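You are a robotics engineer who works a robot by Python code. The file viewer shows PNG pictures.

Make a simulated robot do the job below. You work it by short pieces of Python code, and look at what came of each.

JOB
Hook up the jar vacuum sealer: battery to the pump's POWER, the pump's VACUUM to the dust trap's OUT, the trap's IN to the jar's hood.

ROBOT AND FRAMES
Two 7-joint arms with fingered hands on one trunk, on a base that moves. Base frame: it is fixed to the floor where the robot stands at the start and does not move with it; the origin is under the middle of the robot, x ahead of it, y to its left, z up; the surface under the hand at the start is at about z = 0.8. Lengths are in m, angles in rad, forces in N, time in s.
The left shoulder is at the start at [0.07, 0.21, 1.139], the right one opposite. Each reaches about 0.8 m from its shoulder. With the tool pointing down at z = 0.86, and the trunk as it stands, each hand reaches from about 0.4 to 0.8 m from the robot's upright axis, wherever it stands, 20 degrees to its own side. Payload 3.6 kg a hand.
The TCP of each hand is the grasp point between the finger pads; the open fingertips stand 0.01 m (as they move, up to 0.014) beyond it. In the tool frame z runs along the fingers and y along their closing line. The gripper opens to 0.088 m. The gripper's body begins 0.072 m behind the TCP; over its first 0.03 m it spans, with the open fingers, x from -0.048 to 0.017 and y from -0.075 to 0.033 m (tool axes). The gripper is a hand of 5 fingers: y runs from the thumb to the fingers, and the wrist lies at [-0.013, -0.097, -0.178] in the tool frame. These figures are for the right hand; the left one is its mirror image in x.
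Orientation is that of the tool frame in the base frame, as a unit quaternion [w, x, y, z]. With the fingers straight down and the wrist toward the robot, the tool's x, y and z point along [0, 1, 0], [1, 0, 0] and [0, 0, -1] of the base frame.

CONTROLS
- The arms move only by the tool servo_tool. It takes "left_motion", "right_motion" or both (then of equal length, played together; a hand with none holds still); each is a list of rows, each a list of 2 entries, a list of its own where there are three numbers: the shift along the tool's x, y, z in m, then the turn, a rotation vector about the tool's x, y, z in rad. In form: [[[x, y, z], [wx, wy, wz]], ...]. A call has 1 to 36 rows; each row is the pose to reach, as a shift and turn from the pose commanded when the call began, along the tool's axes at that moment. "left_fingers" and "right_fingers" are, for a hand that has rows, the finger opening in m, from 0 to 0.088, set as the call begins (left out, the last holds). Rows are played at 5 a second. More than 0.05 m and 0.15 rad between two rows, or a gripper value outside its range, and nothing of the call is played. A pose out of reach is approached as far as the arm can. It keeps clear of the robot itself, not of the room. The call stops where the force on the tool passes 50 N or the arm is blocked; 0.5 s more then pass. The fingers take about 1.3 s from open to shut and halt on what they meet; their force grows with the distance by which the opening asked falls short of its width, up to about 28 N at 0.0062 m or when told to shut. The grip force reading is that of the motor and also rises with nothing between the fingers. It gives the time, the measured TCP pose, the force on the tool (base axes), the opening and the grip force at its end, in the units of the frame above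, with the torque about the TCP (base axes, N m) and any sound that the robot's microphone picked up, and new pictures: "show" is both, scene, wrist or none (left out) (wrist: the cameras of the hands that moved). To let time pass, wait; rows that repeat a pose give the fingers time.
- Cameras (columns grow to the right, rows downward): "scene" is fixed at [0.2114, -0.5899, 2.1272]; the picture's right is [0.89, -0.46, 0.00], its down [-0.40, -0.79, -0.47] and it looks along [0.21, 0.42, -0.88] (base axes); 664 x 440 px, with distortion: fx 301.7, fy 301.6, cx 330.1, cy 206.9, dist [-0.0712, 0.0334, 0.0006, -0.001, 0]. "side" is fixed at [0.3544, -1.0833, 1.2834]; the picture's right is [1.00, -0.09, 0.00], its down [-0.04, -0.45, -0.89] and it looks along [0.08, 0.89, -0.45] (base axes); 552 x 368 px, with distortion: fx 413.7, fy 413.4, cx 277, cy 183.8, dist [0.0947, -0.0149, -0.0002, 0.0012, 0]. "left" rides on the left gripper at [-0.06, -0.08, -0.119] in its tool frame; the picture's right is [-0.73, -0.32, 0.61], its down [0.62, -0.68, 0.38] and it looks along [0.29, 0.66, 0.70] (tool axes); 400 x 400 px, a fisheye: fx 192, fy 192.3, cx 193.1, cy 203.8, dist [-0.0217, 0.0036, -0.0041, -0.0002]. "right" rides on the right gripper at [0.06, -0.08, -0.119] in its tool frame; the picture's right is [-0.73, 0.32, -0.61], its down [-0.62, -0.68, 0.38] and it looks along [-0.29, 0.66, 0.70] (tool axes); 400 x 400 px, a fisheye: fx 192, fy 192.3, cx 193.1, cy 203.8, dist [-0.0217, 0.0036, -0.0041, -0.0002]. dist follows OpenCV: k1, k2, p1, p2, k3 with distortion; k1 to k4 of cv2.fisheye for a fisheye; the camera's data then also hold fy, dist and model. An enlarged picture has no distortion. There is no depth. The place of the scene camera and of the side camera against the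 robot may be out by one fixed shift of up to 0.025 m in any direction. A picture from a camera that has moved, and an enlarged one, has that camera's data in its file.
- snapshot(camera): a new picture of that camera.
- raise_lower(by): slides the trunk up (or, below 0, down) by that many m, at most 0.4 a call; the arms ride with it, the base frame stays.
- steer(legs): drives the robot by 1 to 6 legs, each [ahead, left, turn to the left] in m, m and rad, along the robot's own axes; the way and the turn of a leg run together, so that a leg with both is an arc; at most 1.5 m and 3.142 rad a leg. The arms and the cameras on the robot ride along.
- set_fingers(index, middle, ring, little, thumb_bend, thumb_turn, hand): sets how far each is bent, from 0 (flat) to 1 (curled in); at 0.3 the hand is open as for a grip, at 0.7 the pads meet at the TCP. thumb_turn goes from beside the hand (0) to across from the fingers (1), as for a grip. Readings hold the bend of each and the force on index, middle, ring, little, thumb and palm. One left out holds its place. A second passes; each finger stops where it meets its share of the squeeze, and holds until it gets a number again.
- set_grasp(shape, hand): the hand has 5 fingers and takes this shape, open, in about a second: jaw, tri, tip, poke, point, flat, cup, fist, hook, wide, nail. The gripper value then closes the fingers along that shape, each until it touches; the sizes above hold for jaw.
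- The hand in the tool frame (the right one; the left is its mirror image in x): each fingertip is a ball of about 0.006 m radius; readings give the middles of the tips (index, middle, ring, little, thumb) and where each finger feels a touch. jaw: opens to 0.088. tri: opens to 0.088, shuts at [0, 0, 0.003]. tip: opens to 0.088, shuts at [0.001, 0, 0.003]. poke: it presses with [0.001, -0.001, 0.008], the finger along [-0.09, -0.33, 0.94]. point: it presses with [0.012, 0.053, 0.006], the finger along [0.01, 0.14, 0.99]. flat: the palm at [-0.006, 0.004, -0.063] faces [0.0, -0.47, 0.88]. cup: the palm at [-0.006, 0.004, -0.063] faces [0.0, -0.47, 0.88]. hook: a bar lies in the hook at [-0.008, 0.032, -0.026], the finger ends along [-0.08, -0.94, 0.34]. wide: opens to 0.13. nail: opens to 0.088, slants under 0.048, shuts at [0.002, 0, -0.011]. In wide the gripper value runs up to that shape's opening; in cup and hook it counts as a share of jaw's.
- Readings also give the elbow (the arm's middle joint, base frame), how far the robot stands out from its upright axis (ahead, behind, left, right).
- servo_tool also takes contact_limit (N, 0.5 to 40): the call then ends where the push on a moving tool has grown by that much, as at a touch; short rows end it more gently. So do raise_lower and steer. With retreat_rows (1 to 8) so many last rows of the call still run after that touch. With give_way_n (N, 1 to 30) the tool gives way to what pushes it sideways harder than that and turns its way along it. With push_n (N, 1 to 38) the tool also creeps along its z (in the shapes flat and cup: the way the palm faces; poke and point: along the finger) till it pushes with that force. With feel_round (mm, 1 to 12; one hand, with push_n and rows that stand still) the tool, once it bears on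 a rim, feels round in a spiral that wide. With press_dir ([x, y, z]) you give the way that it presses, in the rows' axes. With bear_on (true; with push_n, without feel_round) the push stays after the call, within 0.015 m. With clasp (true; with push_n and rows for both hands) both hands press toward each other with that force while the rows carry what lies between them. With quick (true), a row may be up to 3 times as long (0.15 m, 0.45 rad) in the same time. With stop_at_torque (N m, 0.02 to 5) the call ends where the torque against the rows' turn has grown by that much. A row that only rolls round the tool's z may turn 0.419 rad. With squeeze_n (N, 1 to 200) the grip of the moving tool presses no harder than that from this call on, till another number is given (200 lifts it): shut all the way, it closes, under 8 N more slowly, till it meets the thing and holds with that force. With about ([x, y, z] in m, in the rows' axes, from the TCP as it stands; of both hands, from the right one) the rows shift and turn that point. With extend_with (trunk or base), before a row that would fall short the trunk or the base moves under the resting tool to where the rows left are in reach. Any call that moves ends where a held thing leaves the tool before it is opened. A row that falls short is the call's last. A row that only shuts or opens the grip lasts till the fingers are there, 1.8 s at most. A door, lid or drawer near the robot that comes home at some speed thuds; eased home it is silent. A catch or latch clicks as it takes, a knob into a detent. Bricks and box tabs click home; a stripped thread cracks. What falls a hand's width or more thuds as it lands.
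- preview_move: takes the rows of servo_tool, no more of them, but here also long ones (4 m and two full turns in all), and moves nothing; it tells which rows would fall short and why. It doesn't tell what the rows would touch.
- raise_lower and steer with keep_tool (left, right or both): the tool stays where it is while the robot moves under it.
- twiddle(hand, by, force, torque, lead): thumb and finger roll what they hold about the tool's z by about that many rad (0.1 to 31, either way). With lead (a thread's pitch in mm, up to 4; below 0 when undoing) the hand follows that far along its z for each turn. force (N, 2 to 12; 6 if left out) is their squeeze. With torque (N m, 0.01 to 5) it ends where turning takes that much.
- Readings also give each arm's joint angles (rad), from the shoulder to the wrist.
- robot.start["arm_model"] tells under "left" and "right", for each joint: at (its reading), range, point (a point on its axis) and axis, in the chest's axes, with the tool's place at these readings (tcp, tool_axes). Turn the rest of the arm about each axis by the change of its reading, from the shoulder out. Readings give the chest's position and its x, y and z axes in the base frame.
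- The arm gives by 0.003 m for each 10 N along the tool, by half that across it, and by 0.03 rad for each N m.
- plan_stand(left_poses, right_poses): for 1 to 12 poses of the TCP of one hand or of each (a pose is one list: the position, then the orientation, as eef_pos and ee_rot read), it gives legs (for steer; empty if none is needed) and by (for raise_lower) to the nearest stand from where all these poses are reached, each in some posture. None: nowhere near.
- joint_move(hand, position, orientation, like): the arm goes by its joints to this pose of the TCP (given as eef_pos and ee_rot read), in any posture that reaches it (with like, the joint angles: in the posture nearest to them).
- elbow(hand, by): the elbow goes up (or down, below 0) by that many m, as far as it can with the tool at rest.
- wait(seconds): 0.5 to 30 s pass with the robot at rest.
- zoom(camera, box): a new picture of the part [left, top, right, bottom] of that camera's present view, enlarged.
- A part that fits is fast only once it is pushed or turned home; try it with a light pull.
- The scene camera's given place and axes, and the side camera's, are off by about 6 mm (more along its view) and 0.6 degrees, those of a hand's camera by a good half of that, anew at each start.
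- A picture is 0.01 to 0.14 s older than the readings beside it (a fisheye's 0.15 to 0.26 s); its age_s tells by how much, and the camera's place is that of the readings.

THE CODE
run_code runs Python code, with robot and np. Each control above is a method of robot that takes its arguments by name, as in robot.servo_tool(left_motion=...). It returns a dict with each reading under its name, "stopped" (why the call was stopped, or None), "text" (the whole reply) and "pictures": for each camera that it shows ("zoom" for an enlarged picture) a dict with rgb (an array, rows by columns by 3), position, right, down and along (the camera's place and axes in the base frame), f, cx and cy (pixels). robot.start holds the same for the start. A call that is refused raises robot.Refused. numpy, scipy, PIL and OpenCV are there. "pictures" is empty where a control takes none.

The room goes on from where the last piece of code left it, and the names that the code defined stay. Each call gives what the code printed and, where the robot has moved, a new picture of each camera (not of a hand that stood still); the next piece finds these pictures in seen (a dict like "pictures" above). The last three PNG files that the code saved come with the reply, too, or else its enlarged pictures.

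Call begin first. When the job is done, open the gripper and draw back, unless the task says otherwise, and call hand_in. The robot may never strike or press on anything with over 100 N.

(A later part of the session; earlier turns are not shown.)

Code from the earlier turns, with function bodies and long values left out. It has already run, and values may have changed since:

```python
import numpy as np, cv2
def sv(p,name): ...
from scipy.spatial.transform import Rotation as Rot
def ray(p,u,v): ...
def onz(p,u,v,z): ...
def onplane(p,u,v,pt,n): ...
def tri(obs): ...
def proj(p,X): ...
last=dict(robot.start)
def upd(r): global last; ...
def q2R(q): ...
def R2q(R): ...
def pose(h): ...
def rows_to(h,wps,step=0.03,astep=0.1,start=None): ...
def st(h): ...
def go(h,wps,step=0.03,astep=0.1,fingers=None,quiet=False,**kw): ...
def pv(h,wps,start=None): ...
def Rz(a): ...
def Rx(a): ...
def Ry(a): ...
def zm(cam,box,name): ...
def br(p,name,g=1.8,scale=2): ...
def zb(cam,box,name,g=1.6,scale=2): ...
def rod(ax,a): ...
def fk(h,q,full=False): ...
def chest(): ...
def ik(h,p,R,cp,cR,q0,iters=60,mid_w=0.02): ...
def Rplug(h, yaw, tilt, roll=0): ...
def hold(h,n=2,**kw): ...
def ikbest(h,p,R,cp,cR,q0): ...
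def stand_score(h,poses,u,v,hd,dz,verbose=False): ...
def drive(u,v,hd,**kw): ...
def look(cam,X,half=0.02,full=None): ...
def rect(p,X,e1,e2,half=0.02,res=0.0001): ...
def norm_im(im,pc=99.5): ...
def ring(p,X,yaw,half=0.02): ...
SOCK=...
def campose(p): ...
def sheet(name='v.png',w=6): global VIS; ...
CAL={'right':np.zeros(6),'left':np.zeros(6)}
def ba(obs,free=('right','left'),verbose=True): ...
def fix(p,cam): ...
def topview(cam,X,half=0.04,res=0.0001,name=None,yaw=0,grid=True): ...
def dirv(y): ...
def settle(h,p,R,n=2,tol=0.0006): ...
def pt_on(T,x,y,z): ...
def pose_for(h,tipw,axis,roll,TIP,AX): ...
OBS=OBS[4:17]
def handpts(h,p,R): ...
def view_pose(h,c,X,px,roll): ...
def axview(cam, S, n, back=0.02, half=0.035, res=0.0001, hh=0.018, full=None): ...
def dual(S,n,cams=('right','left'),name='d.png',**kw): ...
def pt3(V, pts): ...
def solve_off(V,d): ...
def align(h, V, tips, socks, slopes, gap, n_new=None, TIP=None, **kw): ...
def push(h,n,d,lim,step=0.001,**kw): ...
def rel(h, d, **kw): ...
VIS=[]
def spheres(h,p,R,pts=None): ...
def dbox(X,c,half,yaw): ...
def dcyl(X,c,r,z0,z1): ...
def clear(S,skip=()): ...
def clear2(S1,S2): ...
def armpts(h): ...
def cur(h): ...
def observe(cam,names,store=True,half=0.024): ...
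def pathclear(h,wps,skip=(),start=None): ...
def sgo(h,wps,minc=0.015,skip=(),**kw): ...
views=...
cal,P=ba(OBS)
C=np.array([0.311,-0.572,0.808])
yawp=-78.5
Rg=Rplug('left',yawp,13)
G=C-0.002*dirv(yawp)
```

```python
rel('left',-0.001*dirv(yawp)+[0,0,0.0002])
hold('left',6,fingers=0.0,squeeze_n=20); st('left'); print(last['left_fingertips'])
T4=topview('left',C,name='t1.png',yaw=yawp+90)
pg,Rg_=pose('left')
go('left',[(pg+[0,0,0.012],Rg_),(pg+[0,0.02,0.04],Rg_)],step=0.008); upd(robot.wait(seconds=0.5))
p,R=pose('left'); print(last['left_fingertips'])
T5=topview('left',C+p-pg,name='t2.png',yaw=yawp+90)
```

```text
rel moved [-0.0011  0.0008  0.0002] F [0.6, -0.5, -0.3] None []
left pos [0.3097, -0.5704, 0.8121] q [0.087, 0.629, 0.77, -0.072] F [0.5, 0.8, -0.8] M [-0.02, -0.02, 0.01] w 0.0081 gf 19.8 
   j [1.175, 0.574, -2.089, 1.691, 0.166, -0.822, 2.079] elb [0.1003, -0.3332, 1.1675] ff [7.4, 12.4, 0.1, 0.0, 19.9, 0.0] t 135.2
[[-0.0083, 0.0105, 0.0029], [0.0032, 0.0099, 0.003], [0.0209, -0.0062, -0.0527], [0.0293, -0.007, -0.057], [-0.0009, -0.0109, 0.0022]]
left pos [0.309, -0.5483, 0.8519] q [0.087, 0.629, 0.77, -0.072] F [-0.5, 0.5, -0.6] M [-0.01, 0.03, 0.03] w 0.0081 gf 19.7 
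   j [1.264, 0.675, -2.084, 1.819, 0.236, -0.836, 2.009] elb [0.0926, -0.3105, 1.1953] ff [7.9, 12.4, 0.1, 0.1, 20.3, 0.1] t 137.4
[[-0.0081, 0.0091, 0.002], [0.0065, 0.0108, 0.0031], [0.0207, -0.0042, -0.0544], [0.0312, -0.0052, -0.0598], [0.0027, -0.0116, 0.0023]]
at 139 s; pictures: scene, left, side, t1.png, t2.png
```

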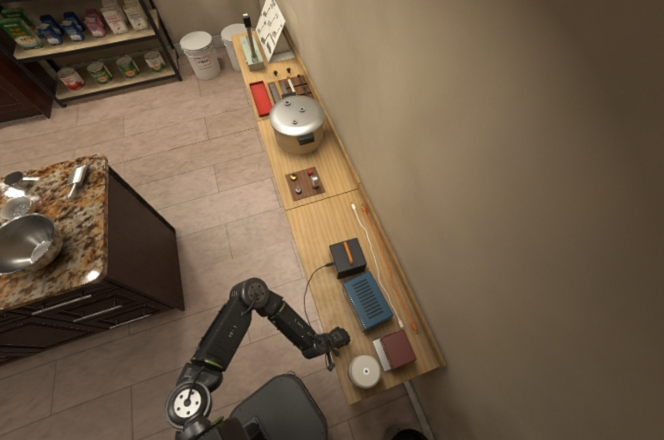

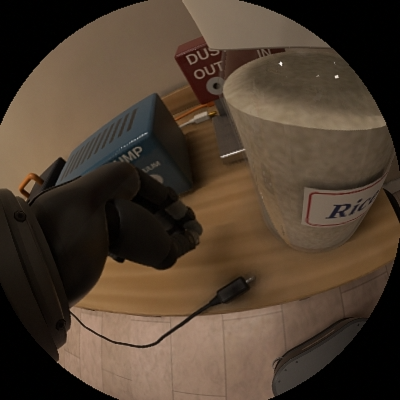

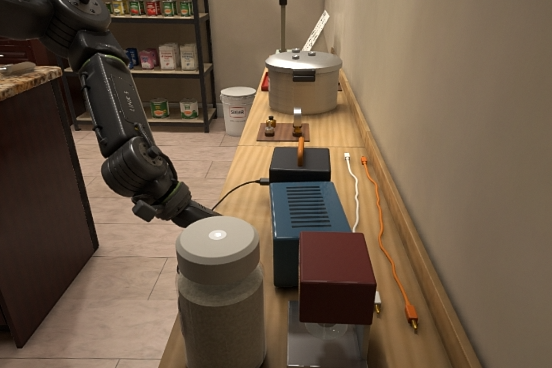

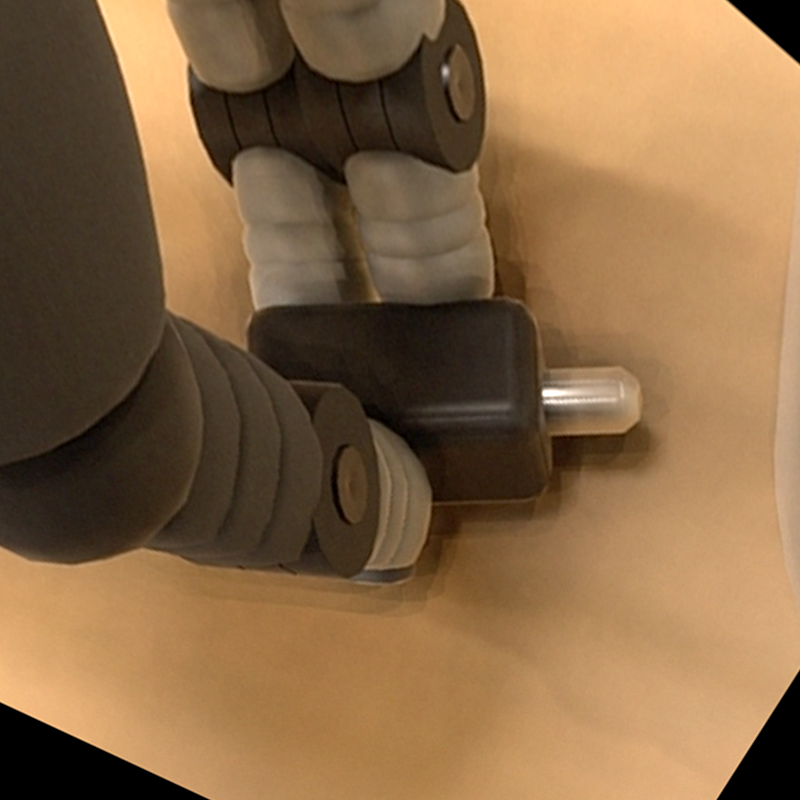

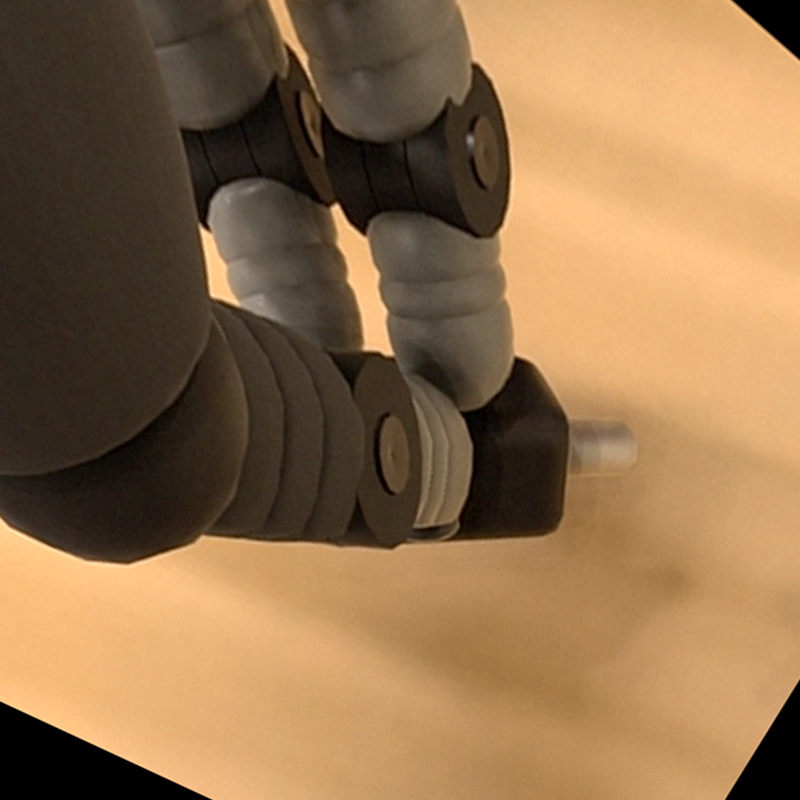

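```python
r=upd(robot.wait(seconds=1.0)); st('left'); print([l for l in r['text'].split('\n') if 'heard' in l or 'touch' in l])
pl_=fix(robot.snapshot(camera='left')['pictures']['left'],'left')
C=onz(pl_,233,290,0.808); print(C)
T1=topview('left',C,name='t1.png',half=0.06,res=0.00015)
ps=look('scene',(0.30,-0.42,0.808),0.22); br(ps,'z2.png',1.1,1.5)
```

```text
left pos [0.3091, -0.5481, 0.8519] q [0.087, 0.629, 0.77, -0.072] F [-0.6, -0.7, -0.4] M [0.03, 0.02, -0.03] w 0.0 gf 19.9 
   j [1.264, 0.675, -2.084, 1.819, 0.236, -0.836, 2.009] elb [0.0926, -0.3105, 1.1953] ff [0.0, 0.0, 0.0, 0.0, 0.1, 0.1] t 140.3
[]
[ 0.2687 -0.562   0.808 ]
at 140 s; pictures: scene, side, t1.png, z2.png
```

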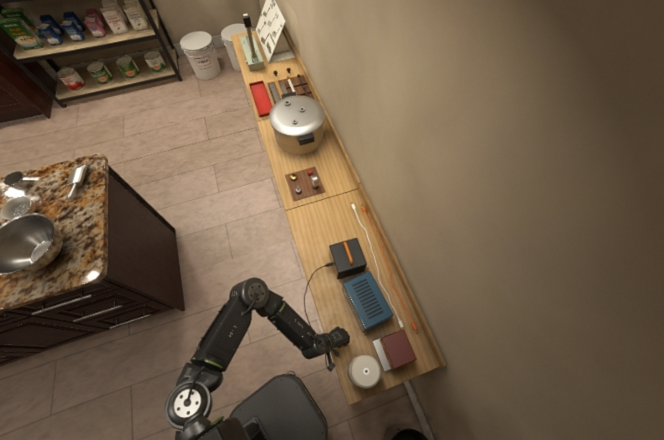

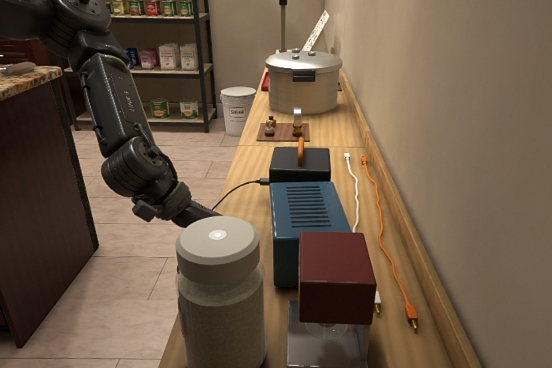

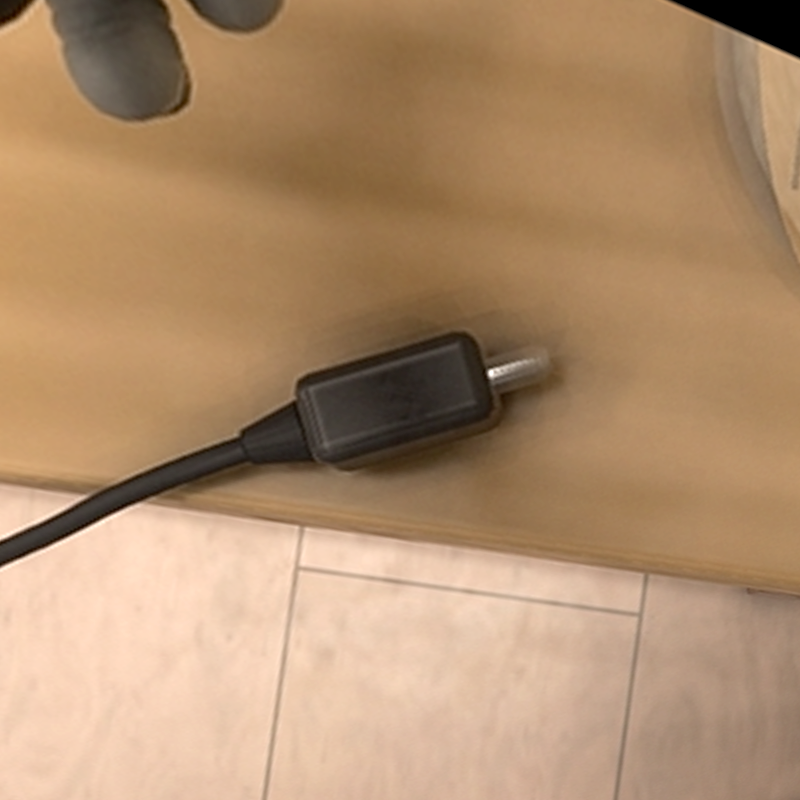

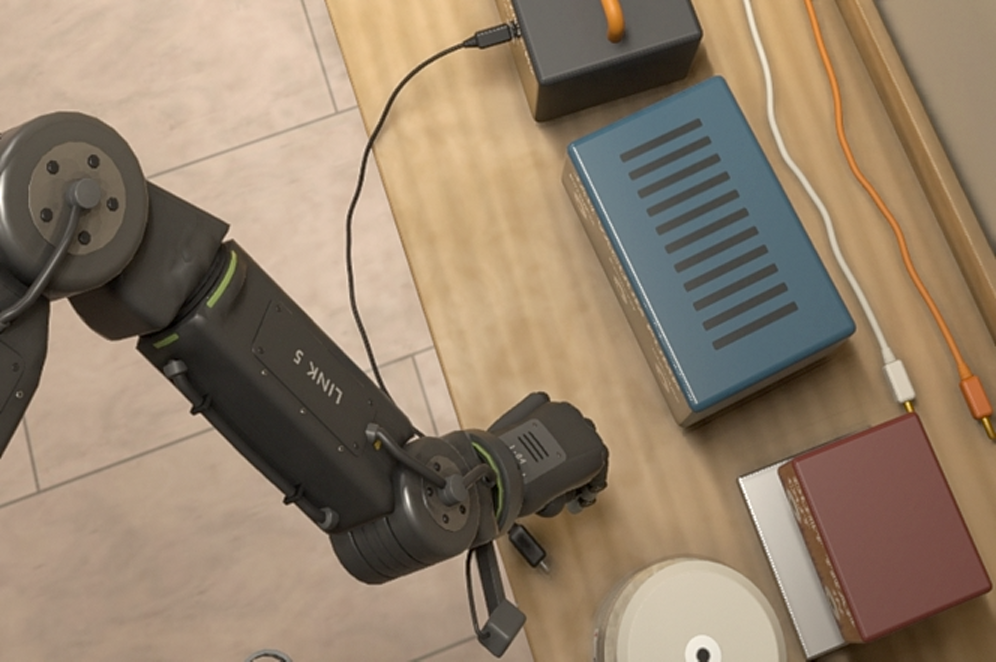

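```python
C=T1[1](400,402); yawp=-90+np.degrees(np.arctan2(447-364,243-550+614)); print(C,yawp)
yawp=-75.0; Rg=Rplug('left',yawp,8); G=C-0.0025*dirv(yawp)
hold('left',4,fingers=0.027)
sgo('left',[(G+[0,0,0.04],Rg),(G+[0,0,0.022],Rg)],step=0.012,skip=('table',)); settle('left',G+[0,0,0.022],Rg); upd(robot.wait(seconds=0.5))
T2=topview('left',C,name='t1.png',yaw=yawp+90)
```

```text
[ 0.2683 -0.5621  0.808 ] -74.87129207807186
left pos [0.2672, -0.5607, 0.8296] q [0.055, 0.608, 0.791, -0.041] F [0.4, 0.9, 0.4] M [0.01, 0.0, -0.03] w 0.0123 gf 0.0 
   j [1.189, 0.63, -2.107, 1.892, 0.175, -1.063, 2.08] elb [0.0917, -0.3211, 1.1744] ff [0.0, 0.0, 0.0, 0.0, 0.0, 0.1] t 148.0
  clr (0.038, 'jar') 0.447 now (0.043, 'jar') []
at 151 s; pictures: scene, left, side, t1.png
```

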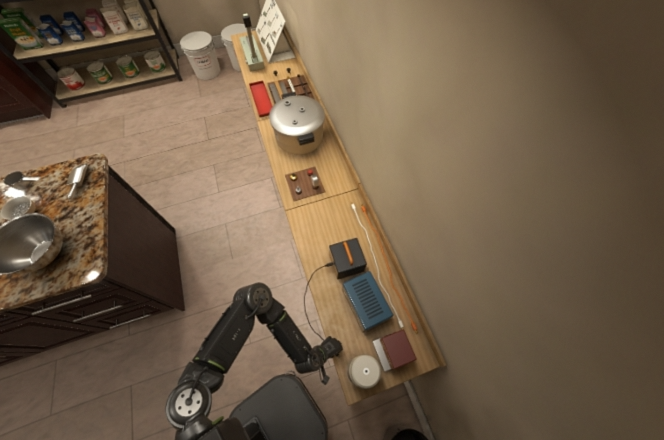

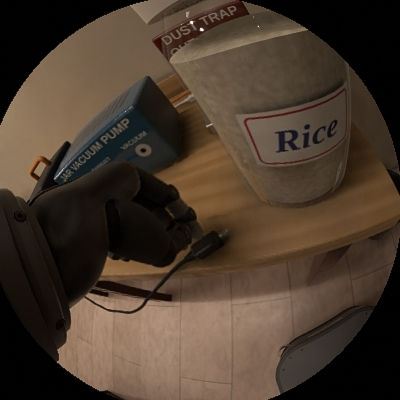

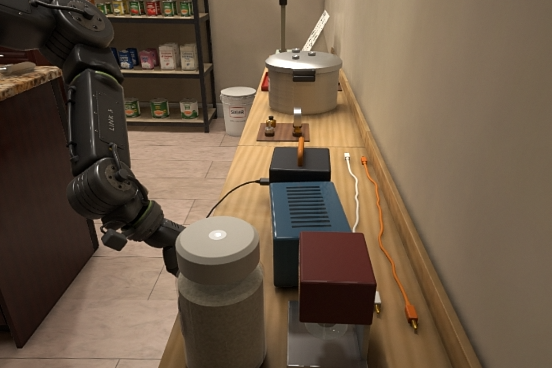

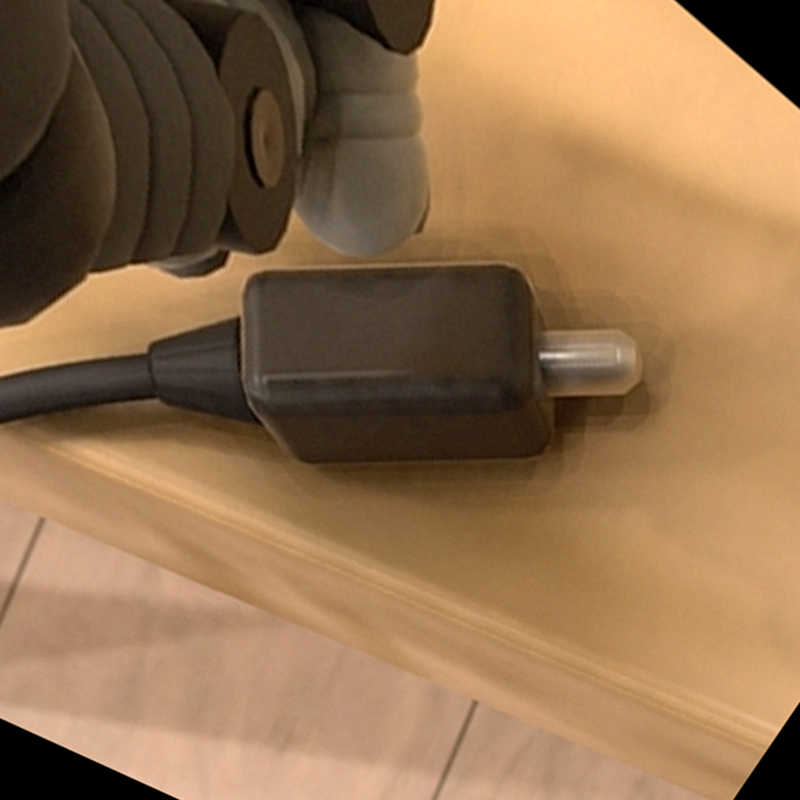

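```python
print(last['left_fingertips'],last['left_bend'],last['left_finger forces'],last['left_width'])
p,R=pose('left'); go('left',(p+[-0.005,0.02,0.05],R),step=0.012)
upd(robot.set_grasp(shape='tri',hand='left')); print(last['left_fingertips'],last['left_bend'],last['left_width'])
hold('left',6,fingers=0.028); print(last['left_fingertips'],last['left_bend'],last['left_width'])
```

```text
[[-0.0055, 0.0021, -0.0012], [0.0078, -0.0009, -0.0051], [0.021, -0.0056, -0.0465], [0.0312, -0.0067, -0.0522], [-0.001, 0.0092, -0.006]] [0.73, 0.75, 0.95, 0.96, 0.8, 1.0] [0.0, 0.0, 0.0, 0.0, 0.1, 0.0] 0.0123
left pos [0.2649, -0.5397, 0.8807] q [0.055, 0.609, 0.791, -0.041] F [0.4, -0.3, 0.3] M [0.03, -0.01, 0.0] w 0.0123 gf 0.0 
   j [1.312, 0.745, -2.117, 2.053, 0.248, -1.086, 2.023] elb [0.0769, -0.2918, 1.2108] ff [0.0, 0.0, 0.0, 0.0, 0.0, 0.1] t 154.9
[[-0.0067, 0.0469, 0.0026], [0.0071, 0.0481, 0.0022], [0.021, -0.0056, -0.0465], [0.0312, -0.0067, -0.0522], [0.0002, -0.0479, 0.0023]] [0.34, 0.31, 0.95, 0.96, 0.36, 0.98] 0.0786
[[-0.0069, 0.0189, 0.0026], [0.0077, 0.0201, 0.0043], [0.021, -0.0056, -0.0465], [0.0312, -0.0067, -0.0522], [0.0002, -0.0196, 0.0025]] [0.58, 0.57, 0.95, 0.96, 0.59, 1.0] 0.026
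at 159 s; pictures: scene, left, side
```

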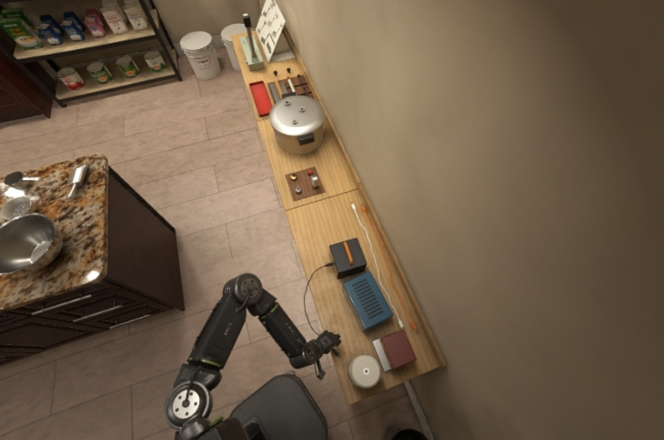

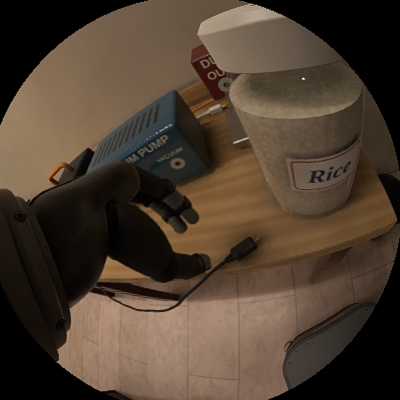

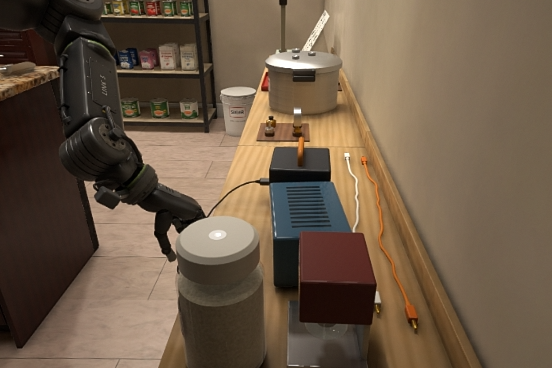

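```python
C=T2[1](402,364); print(C); yawp=-74.3; Rg=Rplug('left',yawp,8); C=(C+np.array([0.2683,-0.5621,0.808])*0.4)/1.4; G=C-0.003*dirv(yawp)
sgo('left',[(G+[0,0,0.04],Rg),(G+[0,0,0.02],Rg)],step=0.012,skip=('table',)); settle('left',G+[0,0,0.02],Rg); upd(robot.wait(seconds=0.5))
T2=topview('left',C,name='t1.png',yaw=yawp+90)
r=go('left',(G+[0,0,-0.004],Rg),step=0.0015,contact_limit=4)
print(last['left_fingertips'],last.get('left_touch'))
T4=topview('left',C,name='t2.png',yaw=yawp+90)
```

```text
[ 0.2718 -0.5614  0.808 ]
left pos [0.2695, -0.5584, 0.8303] q [0.057, 0.602, 0.795, -0.044] F [0.1, 0.1, -0.5] M [0.0, 0.0, 0.01] w 0.0258 gf 0.1 
   j [1.192, 0.628, -2.112, 1.888, 0.175, -1.061, 2.103] elb [0.0917, -0.3226, 1.1764] ff [0.1, 0.0, 0.0, 0.0, 0.1, 0.0] t 160.4
  clr (0.045, 'jar') 0.446 now (0.045, 'jar') []
STOPPED stopped in row 15 (left hand): the force on the tool changed by as much as was asked; the commanded pose now lies on the row's line, as far along as the tool got
left pos [0.2708, -0.5587, 0.8117] q [0.057, 0.601, 0.796, -0.04] F [-0.9, 0.8, 0.3] M [0.02, 0.01, 0.01] w 0.0259 gf 0.1 
   j [1.155, 0.6, -2.115, 1.822, 0.148, -1.04, 2.117] elb [0.091, -0.3297, 1.1683] ff [0.0, 1.0, 0.0, 0.1, 0.1, 0.0] t 165.4
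[[-0.0069, 0.0189, 0.0026], [0.0085, 0.02, 0.0028], [0.021, -0.0056, -0.0465], [0.0312, -0.0067, -0.0522], [0.0002, -0.0196, 0.0025]] [None, [0.011, 0.0172, 0.0103], None, None, None]
at 165 s; pictures: scene, left, side, t1.png, t2.png
```

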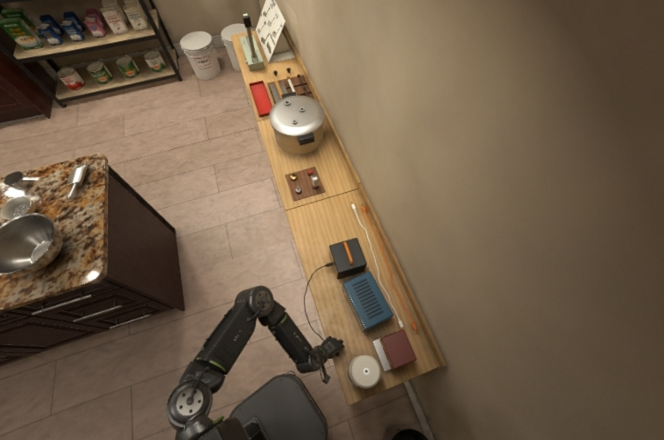

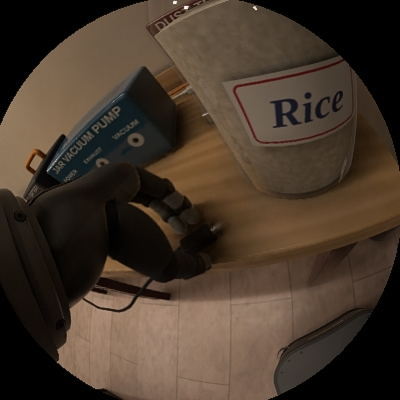

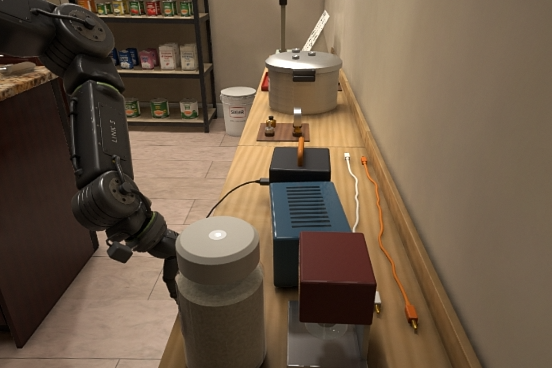

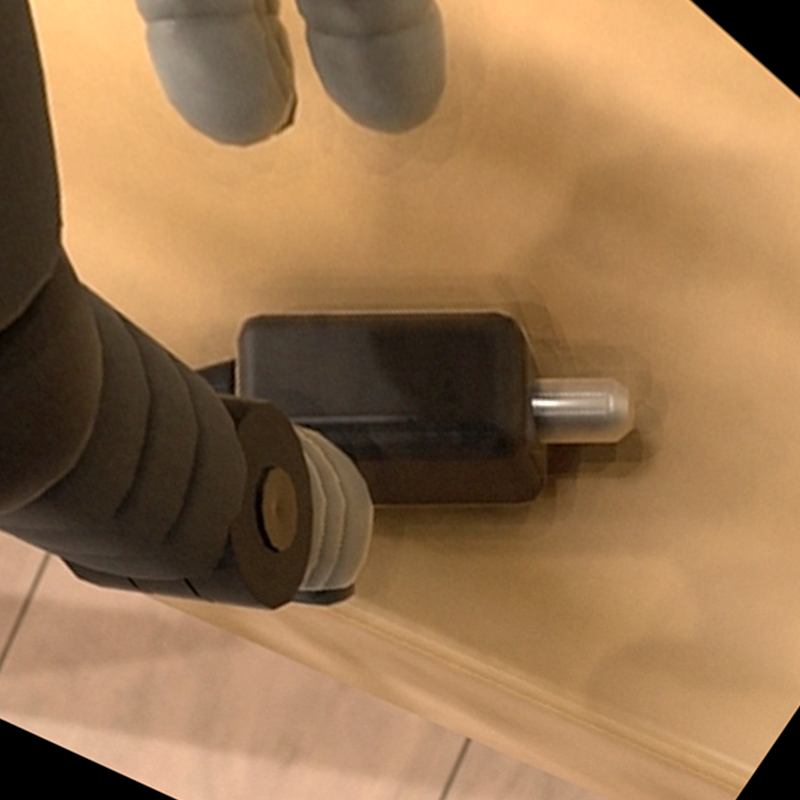

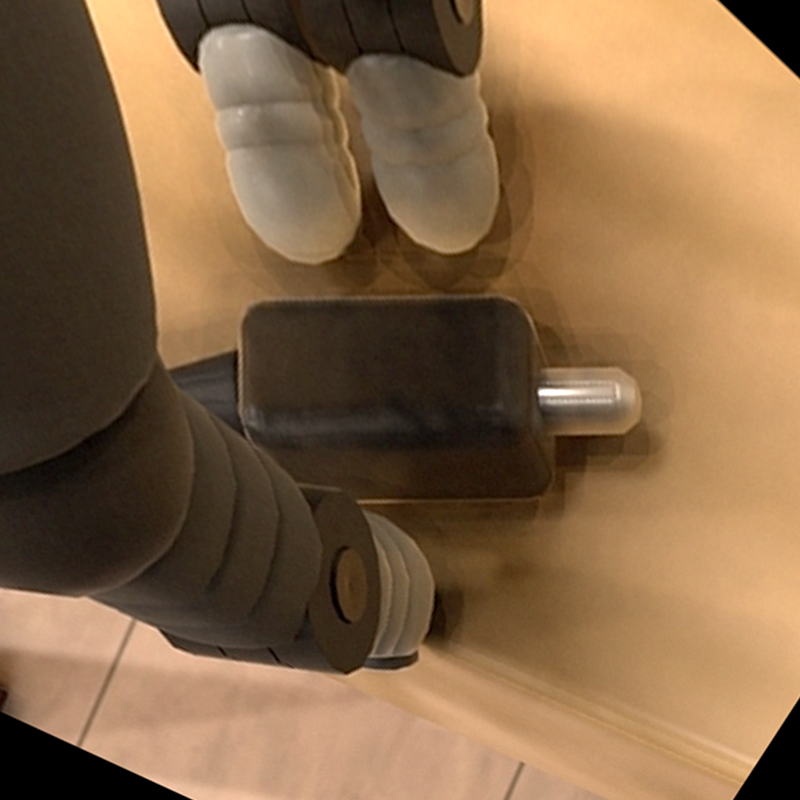

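```python
def gs(h): print('  w',last[h+'_width'],'gf',last[h+'_gripper_force'],'ff',last[h+'_finger forces'],'\n  tips',[last[h+'_fingertips'][i] for i in(0,1,4)],'\n  touch',last.get(h+'_touch'))
rel('left',np.array([0,0,-0.002])); gs('left')
hold('left',8,fingers=0.005,squeeze_n=10); st('left'); gs('left')
T4=topview('left',C,name='t1.png',yaw=yawp+90)
pg,Rg_=pose('left')
rel('left',np.array([0,0,0.006])+0.006*dirv(yawp+90),step=0.002); gs('left')
upd(robot.wait(seconds=3)); gs('left')
p,R=pose('left')
T5=topview('left',C+p-pg,name='t2.png',yaw=yawp+90)
```

```text
rel moved [-0.0005  0.0004 -0.0019] F [0.1, -0.7, 4.9] None []
  w 0.0271 gf 0.1 ff [0.0, 4.8, 0.0, 0.0, 0.0, 0.0] 
  tips [[-0.0069, 0.0189, 0.0026], [0.0068, 0.0191, 0.002], [0.0002, -0.0196, 0.0025]] 
  touch [None, [0.0099, 0.0183, 0.0097], None, None, None]
left pos [0.2719, -0.5592, 0.8108] q [0.058, 0.602, 0.796, -0.039] F [1.4, 0.6, 4.2] M [0.07, -0.04, -0.01] w 0.0102 gf 10.0 
   j [1.152, 0.599, -2.114, 1.813, 0.145, -1.035, 2.115] elb [0.0923, -0.3285, 1.1645] ff [5.6, 8.2, 0.1, 0.1, 9.4, 0.0] t 168.3
  w 0.0102 gf 10.0 ff [5.6, 8.2, 0.1, 0.1, 9.4, 0.0] 
  tips [[-0.008, 0.01, 0.0036], [0.0074, 0.0106, 0.0029], [0.002, -0.0109, 0.0024]] 
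  touch [[-0.008, 0.0076, 0.0034], [0.0096, 0.0079, 0.0064], None, None, [0.0005, -0.0067, 0.0022]]
rel moved [0.0062 0.0023 0.0036] F [-0.1, -0.2, -0.4] None []
  w 0.0074 gf 7.2 ff [4.2, 2.6, 0.0, 0.0, 7.0, 0.0] 
  tips [[-0.008, 0.01, 0.0036], [0.0074, 0.0106, 0.0029], [0.001, -0.0114, 0.0029]] 
  touch [[-0.0078, 0.0064, 0.0042], [0.0067, 0.0067, 0.0033], None, None, [-0.0004, -0.0063, 0.0034]]
  w 0.0074 gf 7.0 ff [4.2, 2.7, 0.1, 0.1, 7.0, 0.0] 
  tips [[-0.008, 0.01, 0.0036], [0.0074, 0.0106, 0.0029], [0.001, -0.0114, 0.0029]] 
  touch [[-0.0075, 0.0063, 0.0034], [0.0071, 0.0072, 0.0027], None, None, [-0.0007, -0.0071, 0.0035]]
at 173 s; pictures: scene, left, side, t1.png, t2.png
```

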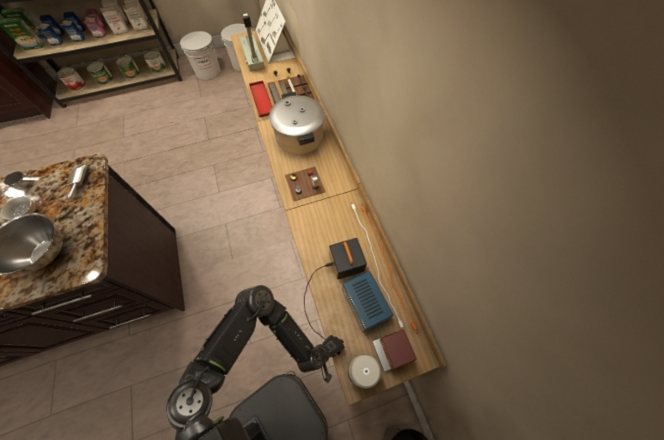

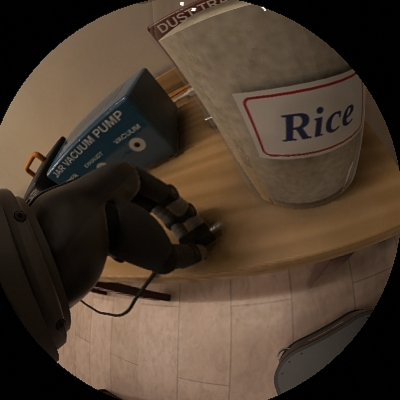

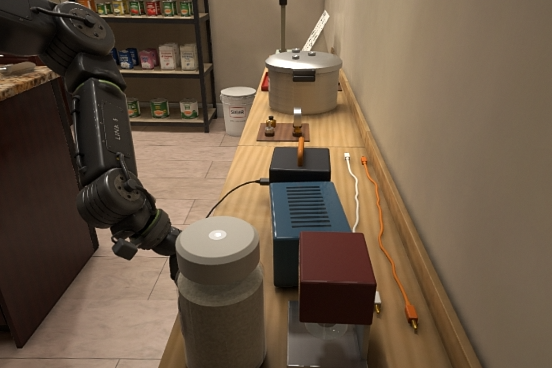

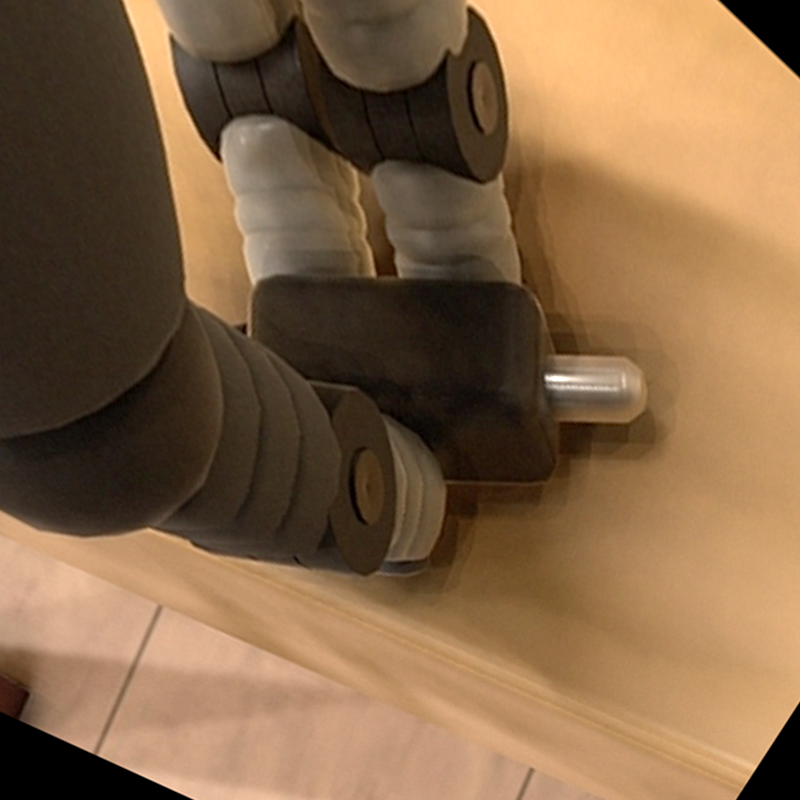

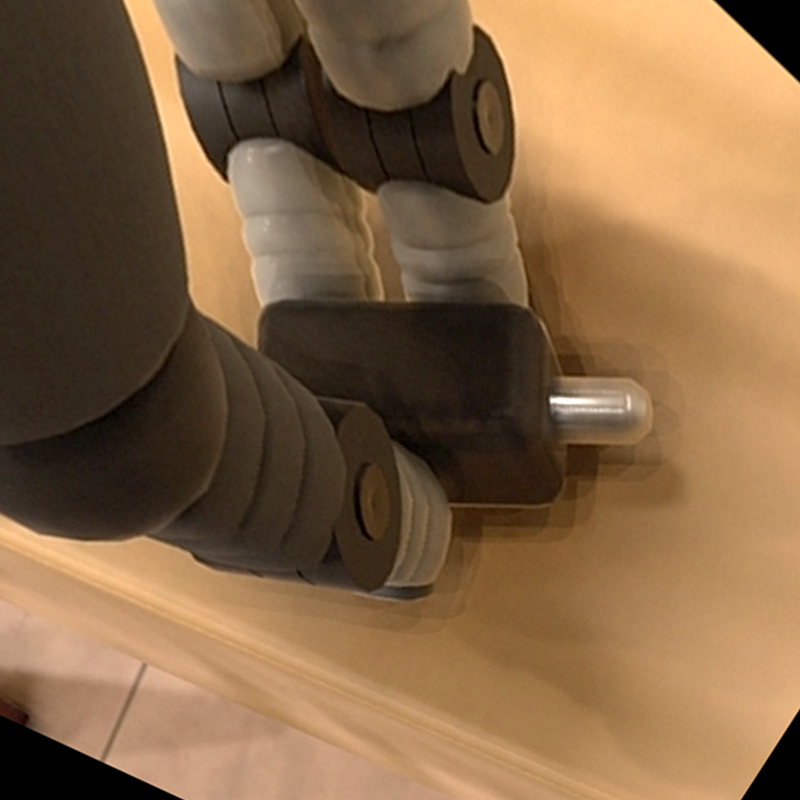

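```python
p,R=pose('left')
tipw=pt_on(T5,652,410,0.808+p[2]-pg[2]); TIP=R.T@(tipw-p); AX=R.T@dirv(yawp-0.5); print(TIP,AX)
nP=dirv(-2.5); print(np.degrees(np.arctan2(*(SOCK['POW'][0]-SOCK['VAC'][0])[:2])))
Pp=pose_for('left',SOCK['POW'][0]-0.035*nP,nP,-25,TIP,AX); print(Pp)
mid1=((0.31,-0.53,0.822),Rplug('left',-65,8,0)); mid2=((0.335,-0.45,0.83),Rplug('left',-35,8,-8))
pv('left',[mid1,mid2,Pp])
sgo('left',[mid1,mid2],step=0.008,astep=0.05,skip=('table',)); gs('left')
sgo('left',[Pp],step=0.008,astep=0.05,skip=('table',)); gs('left'); upd(robot.wait(seconds=0.5))
V=dual(SOCK['POW'][0],nP,cams=('left','side'),half=0.045,back=0.028)
```

```text
[-0.0266 -0.0028  0.0066] [-0.9901 -0.0107  0.1399]
2.5139146008527136
(array([ 0.3453, -0.3751,  0.8485]), array([[-0.9922,  0.0288,  0.1216],
       [-0.0255,  0.9059, -0.4226],
       [-0.1224, -0.4224, -0.8981]]))
every row is in reach
left fingertips at the last pose, as now bent (base frame): [[0.353, -0.368, 0.842], [0.338, -0.367, 0.841], [0.317, -0.357, 0.897], [0.306, -0.356, 0.901], [0.344, -0.388, 0.851]]
Traceback (most recent call last):
  File "code44", line 8, in <module>
    sgo('left',[mid1,mid2],step=0.008,astep=0.05,skip=('table',)); gs('left')
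    ~~~^^^^^^^^^^^^^^^^^^^^^^^^^^^^^^^^^^^^^^^^^^^^^^^^^^^^^^^^^^
  File "code35", line 27, in sgo
    if c[0]<minc or b2<0.01: raise Exception('path clearance %s other arm %s'%(c,b2))
                             ^^^^^^^^^^^^^^^^^^^^^^^^^^^^^^^^^^^^^^^^^^^^^^^^^^^^^^^^
Exception: path clearance (0.009, 'jar') other arm 0.46
at 173 s; pictures: scene, side
```

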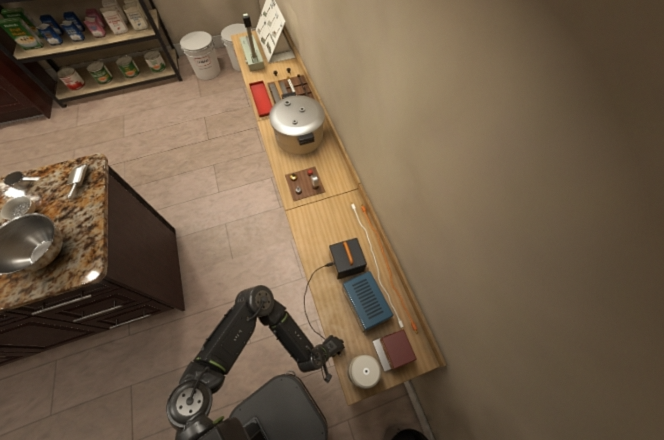

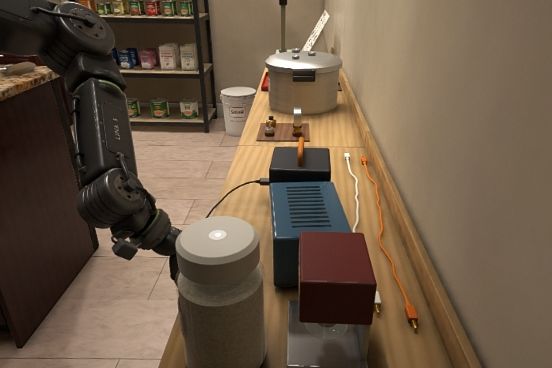

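```python
mid1=((0.31,-0.48,0.822),Rplug('left',-74,8,0)); mid2=((0.335,-0.41,0.83),Rplug('left',-45,8,-8))
sgo('left',[mid1,mid2],step=0.008,astep=0.05,skip=('table',)); gs('left')
sgo('left',[Pp],step=0.008,astep=0.05,skip=('table',)); gs('left'); upd(robot.wait(seconds=0.5))
V=dual(SOCK['POW'][0],nP,cams=('left','side'),half=0.045,back=0.028)
```

```text
left pos [0.3322, -0.4103, 0.8312] q [0.038, 0.378, 0.921, -0.09] F [0.1, 0.5, -0.2] M [-0.01, -0.02, 0.02] w 0.0095 gf 6.8 
   j [1.283, 0.745, -2.058, 1.567, 0.63, -0.902, 2.066] elb [0.0791, -0.2961, 1.2043] ff [4.0, 2.6, 0.1, 0.0, 6.9, 0.1] t 177.7
  clr (0.037, 'pump') 0.466 now (0.04, 'pump') []
  w 0.0095 gf 6.8 ff [4.0, 2.6, 0.1, 0.0, 6.9, 0.1] 
  tips [[-0.0074, 0.0105, 0.0028], [0.0074, 0.0106, 0.0029], [0.0, -0.0121, 0.0018]] 
  touch [[-0.0066, 0.0061, 0.0036], [0.0076, 0.0072, 0.0026], None, None, [-0.0001, -0.0078, 0.0033]]
left pos [0.347, -0.3766, 0.8464] q [0.061, 0.001, 0.975, -0.216] F [0.0, 0.0, -0.3] M [-0.01, 0.0, 0.0] w 0.0091 gf 7.2 
   j [1.274, 0.742, -1.895, 1.344, 1.173, -1.033, 2.257] elb [0.0777, -0.2978, 1.2045] ff [4.1, 2.7, 0.0, 0.1, 6.8, 0.1] t 181.5
  clr (0.04, 'pump') 0.562 now (0.046, 'pump') []
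  w 0.0091 gf 7.2 ff [4.1, 2.7, 0.0, 0.1, 6.8, 0.1] 
  tips [[-0.0074, 0.0105, 0.0028], [0.0074, 0.0103, 0.0035], [-0.0003, -0.0125, 0.003]] 
  touch [[-0.0066, 0.0059, 0.0034], [0.0081, 0.0066, 0.0029], None, None, [0.001, -0.0089, 0.003]]
e2 [-0.0433 -0.9909 -0.1271] socket px 730 179
e2 [-0.023  -0.5266 -0.8498] socket px 730 179
at 182 s; pictures: scene, left, side, d.png
```

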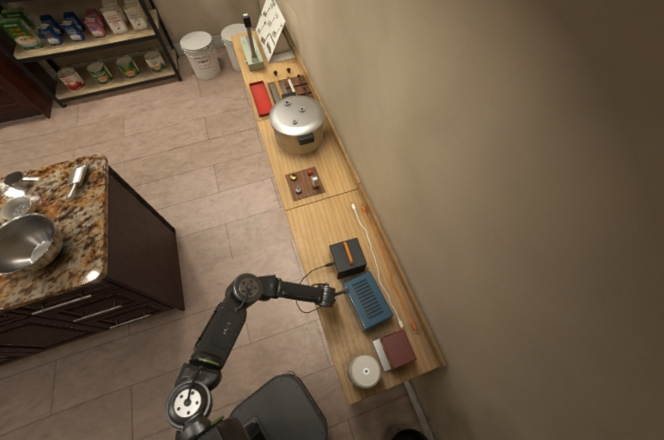

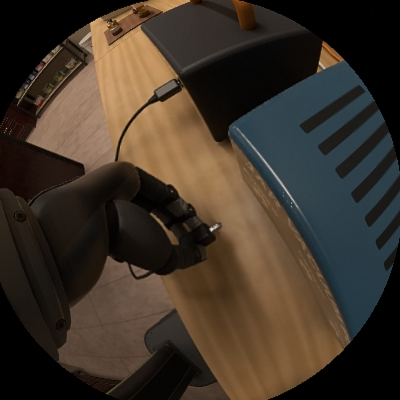

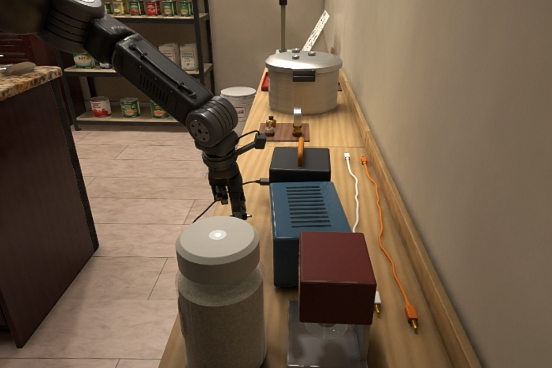

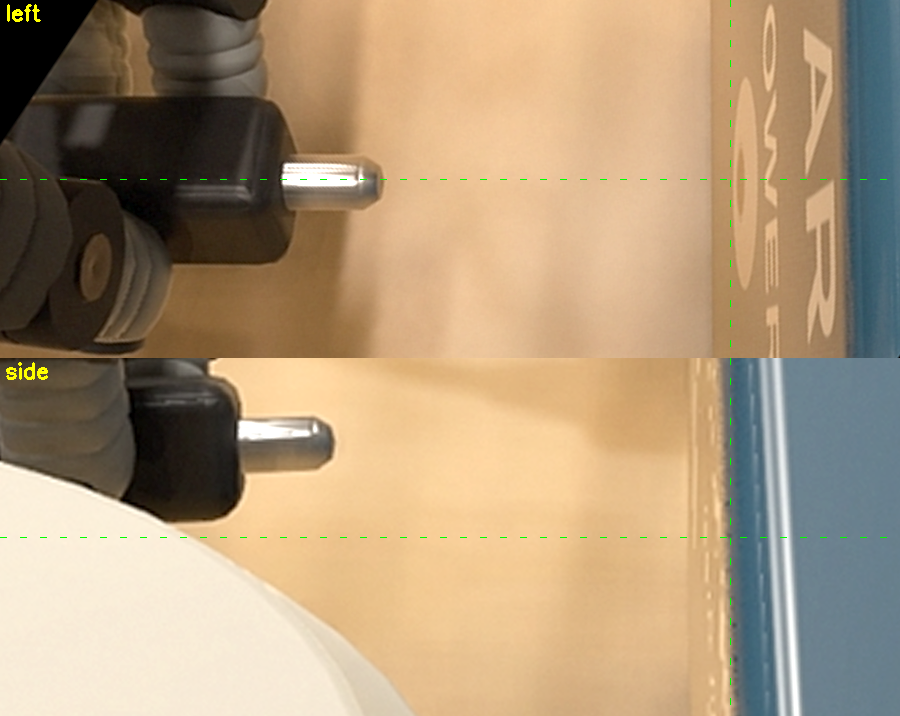

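```python
def find_view(h,X,cs,pxs,rolls,minc=0.03,top=8,other=None):
    cp,cR=chest(); out=[]; oth=cur('left' if h=='right' else 'right') if other is None else other
    for c in cs:
        for px in pxs:
            for roll in rolls:
                p,R=view_pose(h,np.array(c),X,px,roll); S=spheres(h,p,R)
                if clear(S)[0]<minc or clear2(S,oth)<minc: continue
                q,mg,pts=ikbest(h,p,R,cp,cR,last[h+'_joint angles'])
                if mg<0.1: continue
                S=spheres(h,p,R,pts); cl=clear(S); c2=clear2(S,oth)
                if cl[0]<minc or c2<minc: continue
                out.append((round(mg,2),c,px,roll,p.round(3),cl,c2,q.round(2)))
    out.sort(key=lambda x:-x[0])
    for o_ in out[:top]: print(o_)
    return out
X=np.array([0.395,-0.38,0.847])
for c in [(0.27,-0.60,1.05),(0.31,-0.64,1.07),(0.25,-0.58,0.97),(0.22,-0.62,0.95)]:
    out=find_view('right',X,[c],[(100,220),(120,140),(110,290)],range(-90,91,30),top=3)
```

```text
(np.float64(0.64), (0.27, -0.6, 1.05), (100, 220), -30, array([ 0.379, -0.495,  1.007]), (0.034, 'jar'), 0.041, array([ 1.18,  0.24, -1.57,  1.46,  0.54, -0.39,  0.28]))
(np.float64(0.56), (0.27, -0.6, 1.05), (120, 140), -60, array([ 0.398, -0.514,  1.02 ]), (0.035, 'jar'), 0.047, array([ 1.21,  0.15, -1.57,  1.53,  0.32, -0.85, -0.01]))
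(np.float64(0.75), (0.31, -0.64, 1.07), (100, 220), 0, array([ 0.412, -0.541,  1.003]), (0.033, 'jar'), 0.095, array([ 1.2 ,  0.35, -1.57,  1.37,  1.22, -0.23,  0.03]))
(np.float64(0.69), (0.31, -0.64, 1.07), (120, 140), -30, array([ 0.431, -0.563,  1.005]), (0.045, 'jar'), 0.107, array([ 1.27,  0.29, -1.57,  1.45,  0.78, -0.65,  0.01]))
(np.float64(0.68), (0.31, -0.64, 1.07), (100, 220), -30, array([ 0.396, -0.516,  1.026]), (0.048, 'jar'), 0.067, array([ 1.38,  0.28, -1.76,  1.37, -1.36,  0.18,  2.32]))
(np.float64(0.63), (0.22, -0.62, 0.95), (100, 220), -90, array([ 0.288, -0.479,  0.967]), (0.03, 'jar'), 0.043, array([ 0.86,  0.22, -1.57,  1.65, -0.24, -0.45, -0.29]))
(np.float64(0.6), (0.22, -0.62, 0.95), (120, 140), -90, array([ 0.33 , -0.517,  0.992]), (0.032, 'jar'), 0.05, array([ 0.76,  0.2 , -1.51,  1.66, -0.67, -0.81, -0.04]))
at 182 s; pictures: none, as the robot has not moved
```

```python
pr_,Rr_=view_pose('right',np.array((0.31,-0.64,1.085)),X,(120,140),-30)
wps=[(pr_+[-0.03,-0.15,0.09],Rr_),(pr_+[0,0,0.05],Rr_),(pr_,Rr_)]
pv('right',wps)
sgo('right',wps,step=0.03,astep=0.09); upd(robot.wait(seconds=0.5)); gs('left')
V=dual(SOCK['POW'][0],nP,cams=('left','right'),half=0.045,back=0.028)
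```

```text
every row is in reach
right fingertips at the last pose, as now bent (base frame): [[0.428, -0.543, 1.013], [0.44, -0.545, 1.019], [0.425, -0.577, 1.066], [0.43, -0.579, 1.076], [0.429, -0.59, 1.012]]
right pos [0.4306, -0.5687, 1.0174] q [0.253, 0.06, 0.965, 0.03] F [0.2, 0.4, 0.6] M [0.0, -0.02, 0.0] w 0.0346 gf 0.2 
   j [1.237, 0.304, -1.468, 1.485, 0.799, -0.761, -0.082] elb [0.2482, -0.9502, 1.1892] ff [0.1, 0.1, 0.1, 0.0, 0.0, 0.1] t 189.6
  clr (0.054, 'jar') 0.11 now (0.054, 'jar') []
  w 0.0087 gf 7.3 ff [4.5, 2.4, 0.1, 0.0, 6.6, 0.1] 
  tips [[-0.0075, 0.0096, 0.0041], [0.007, 0.0108, 0.0022], [-0.0003, -0.0125, 0.003]] 
  touch [[-0.0061, 0.0059, 0.004], [0.0064, 0.0072, 0.0027], None, None, [0.0004, -0.0085, 0.0032]]
e2 [-0.0434 -0.9933 -0.1076] socket px 730 179
e2 [-0.029  -0.664  -0.7471] socket px 730 179
at 190 s; pictures: scene, right, side, d.png
```

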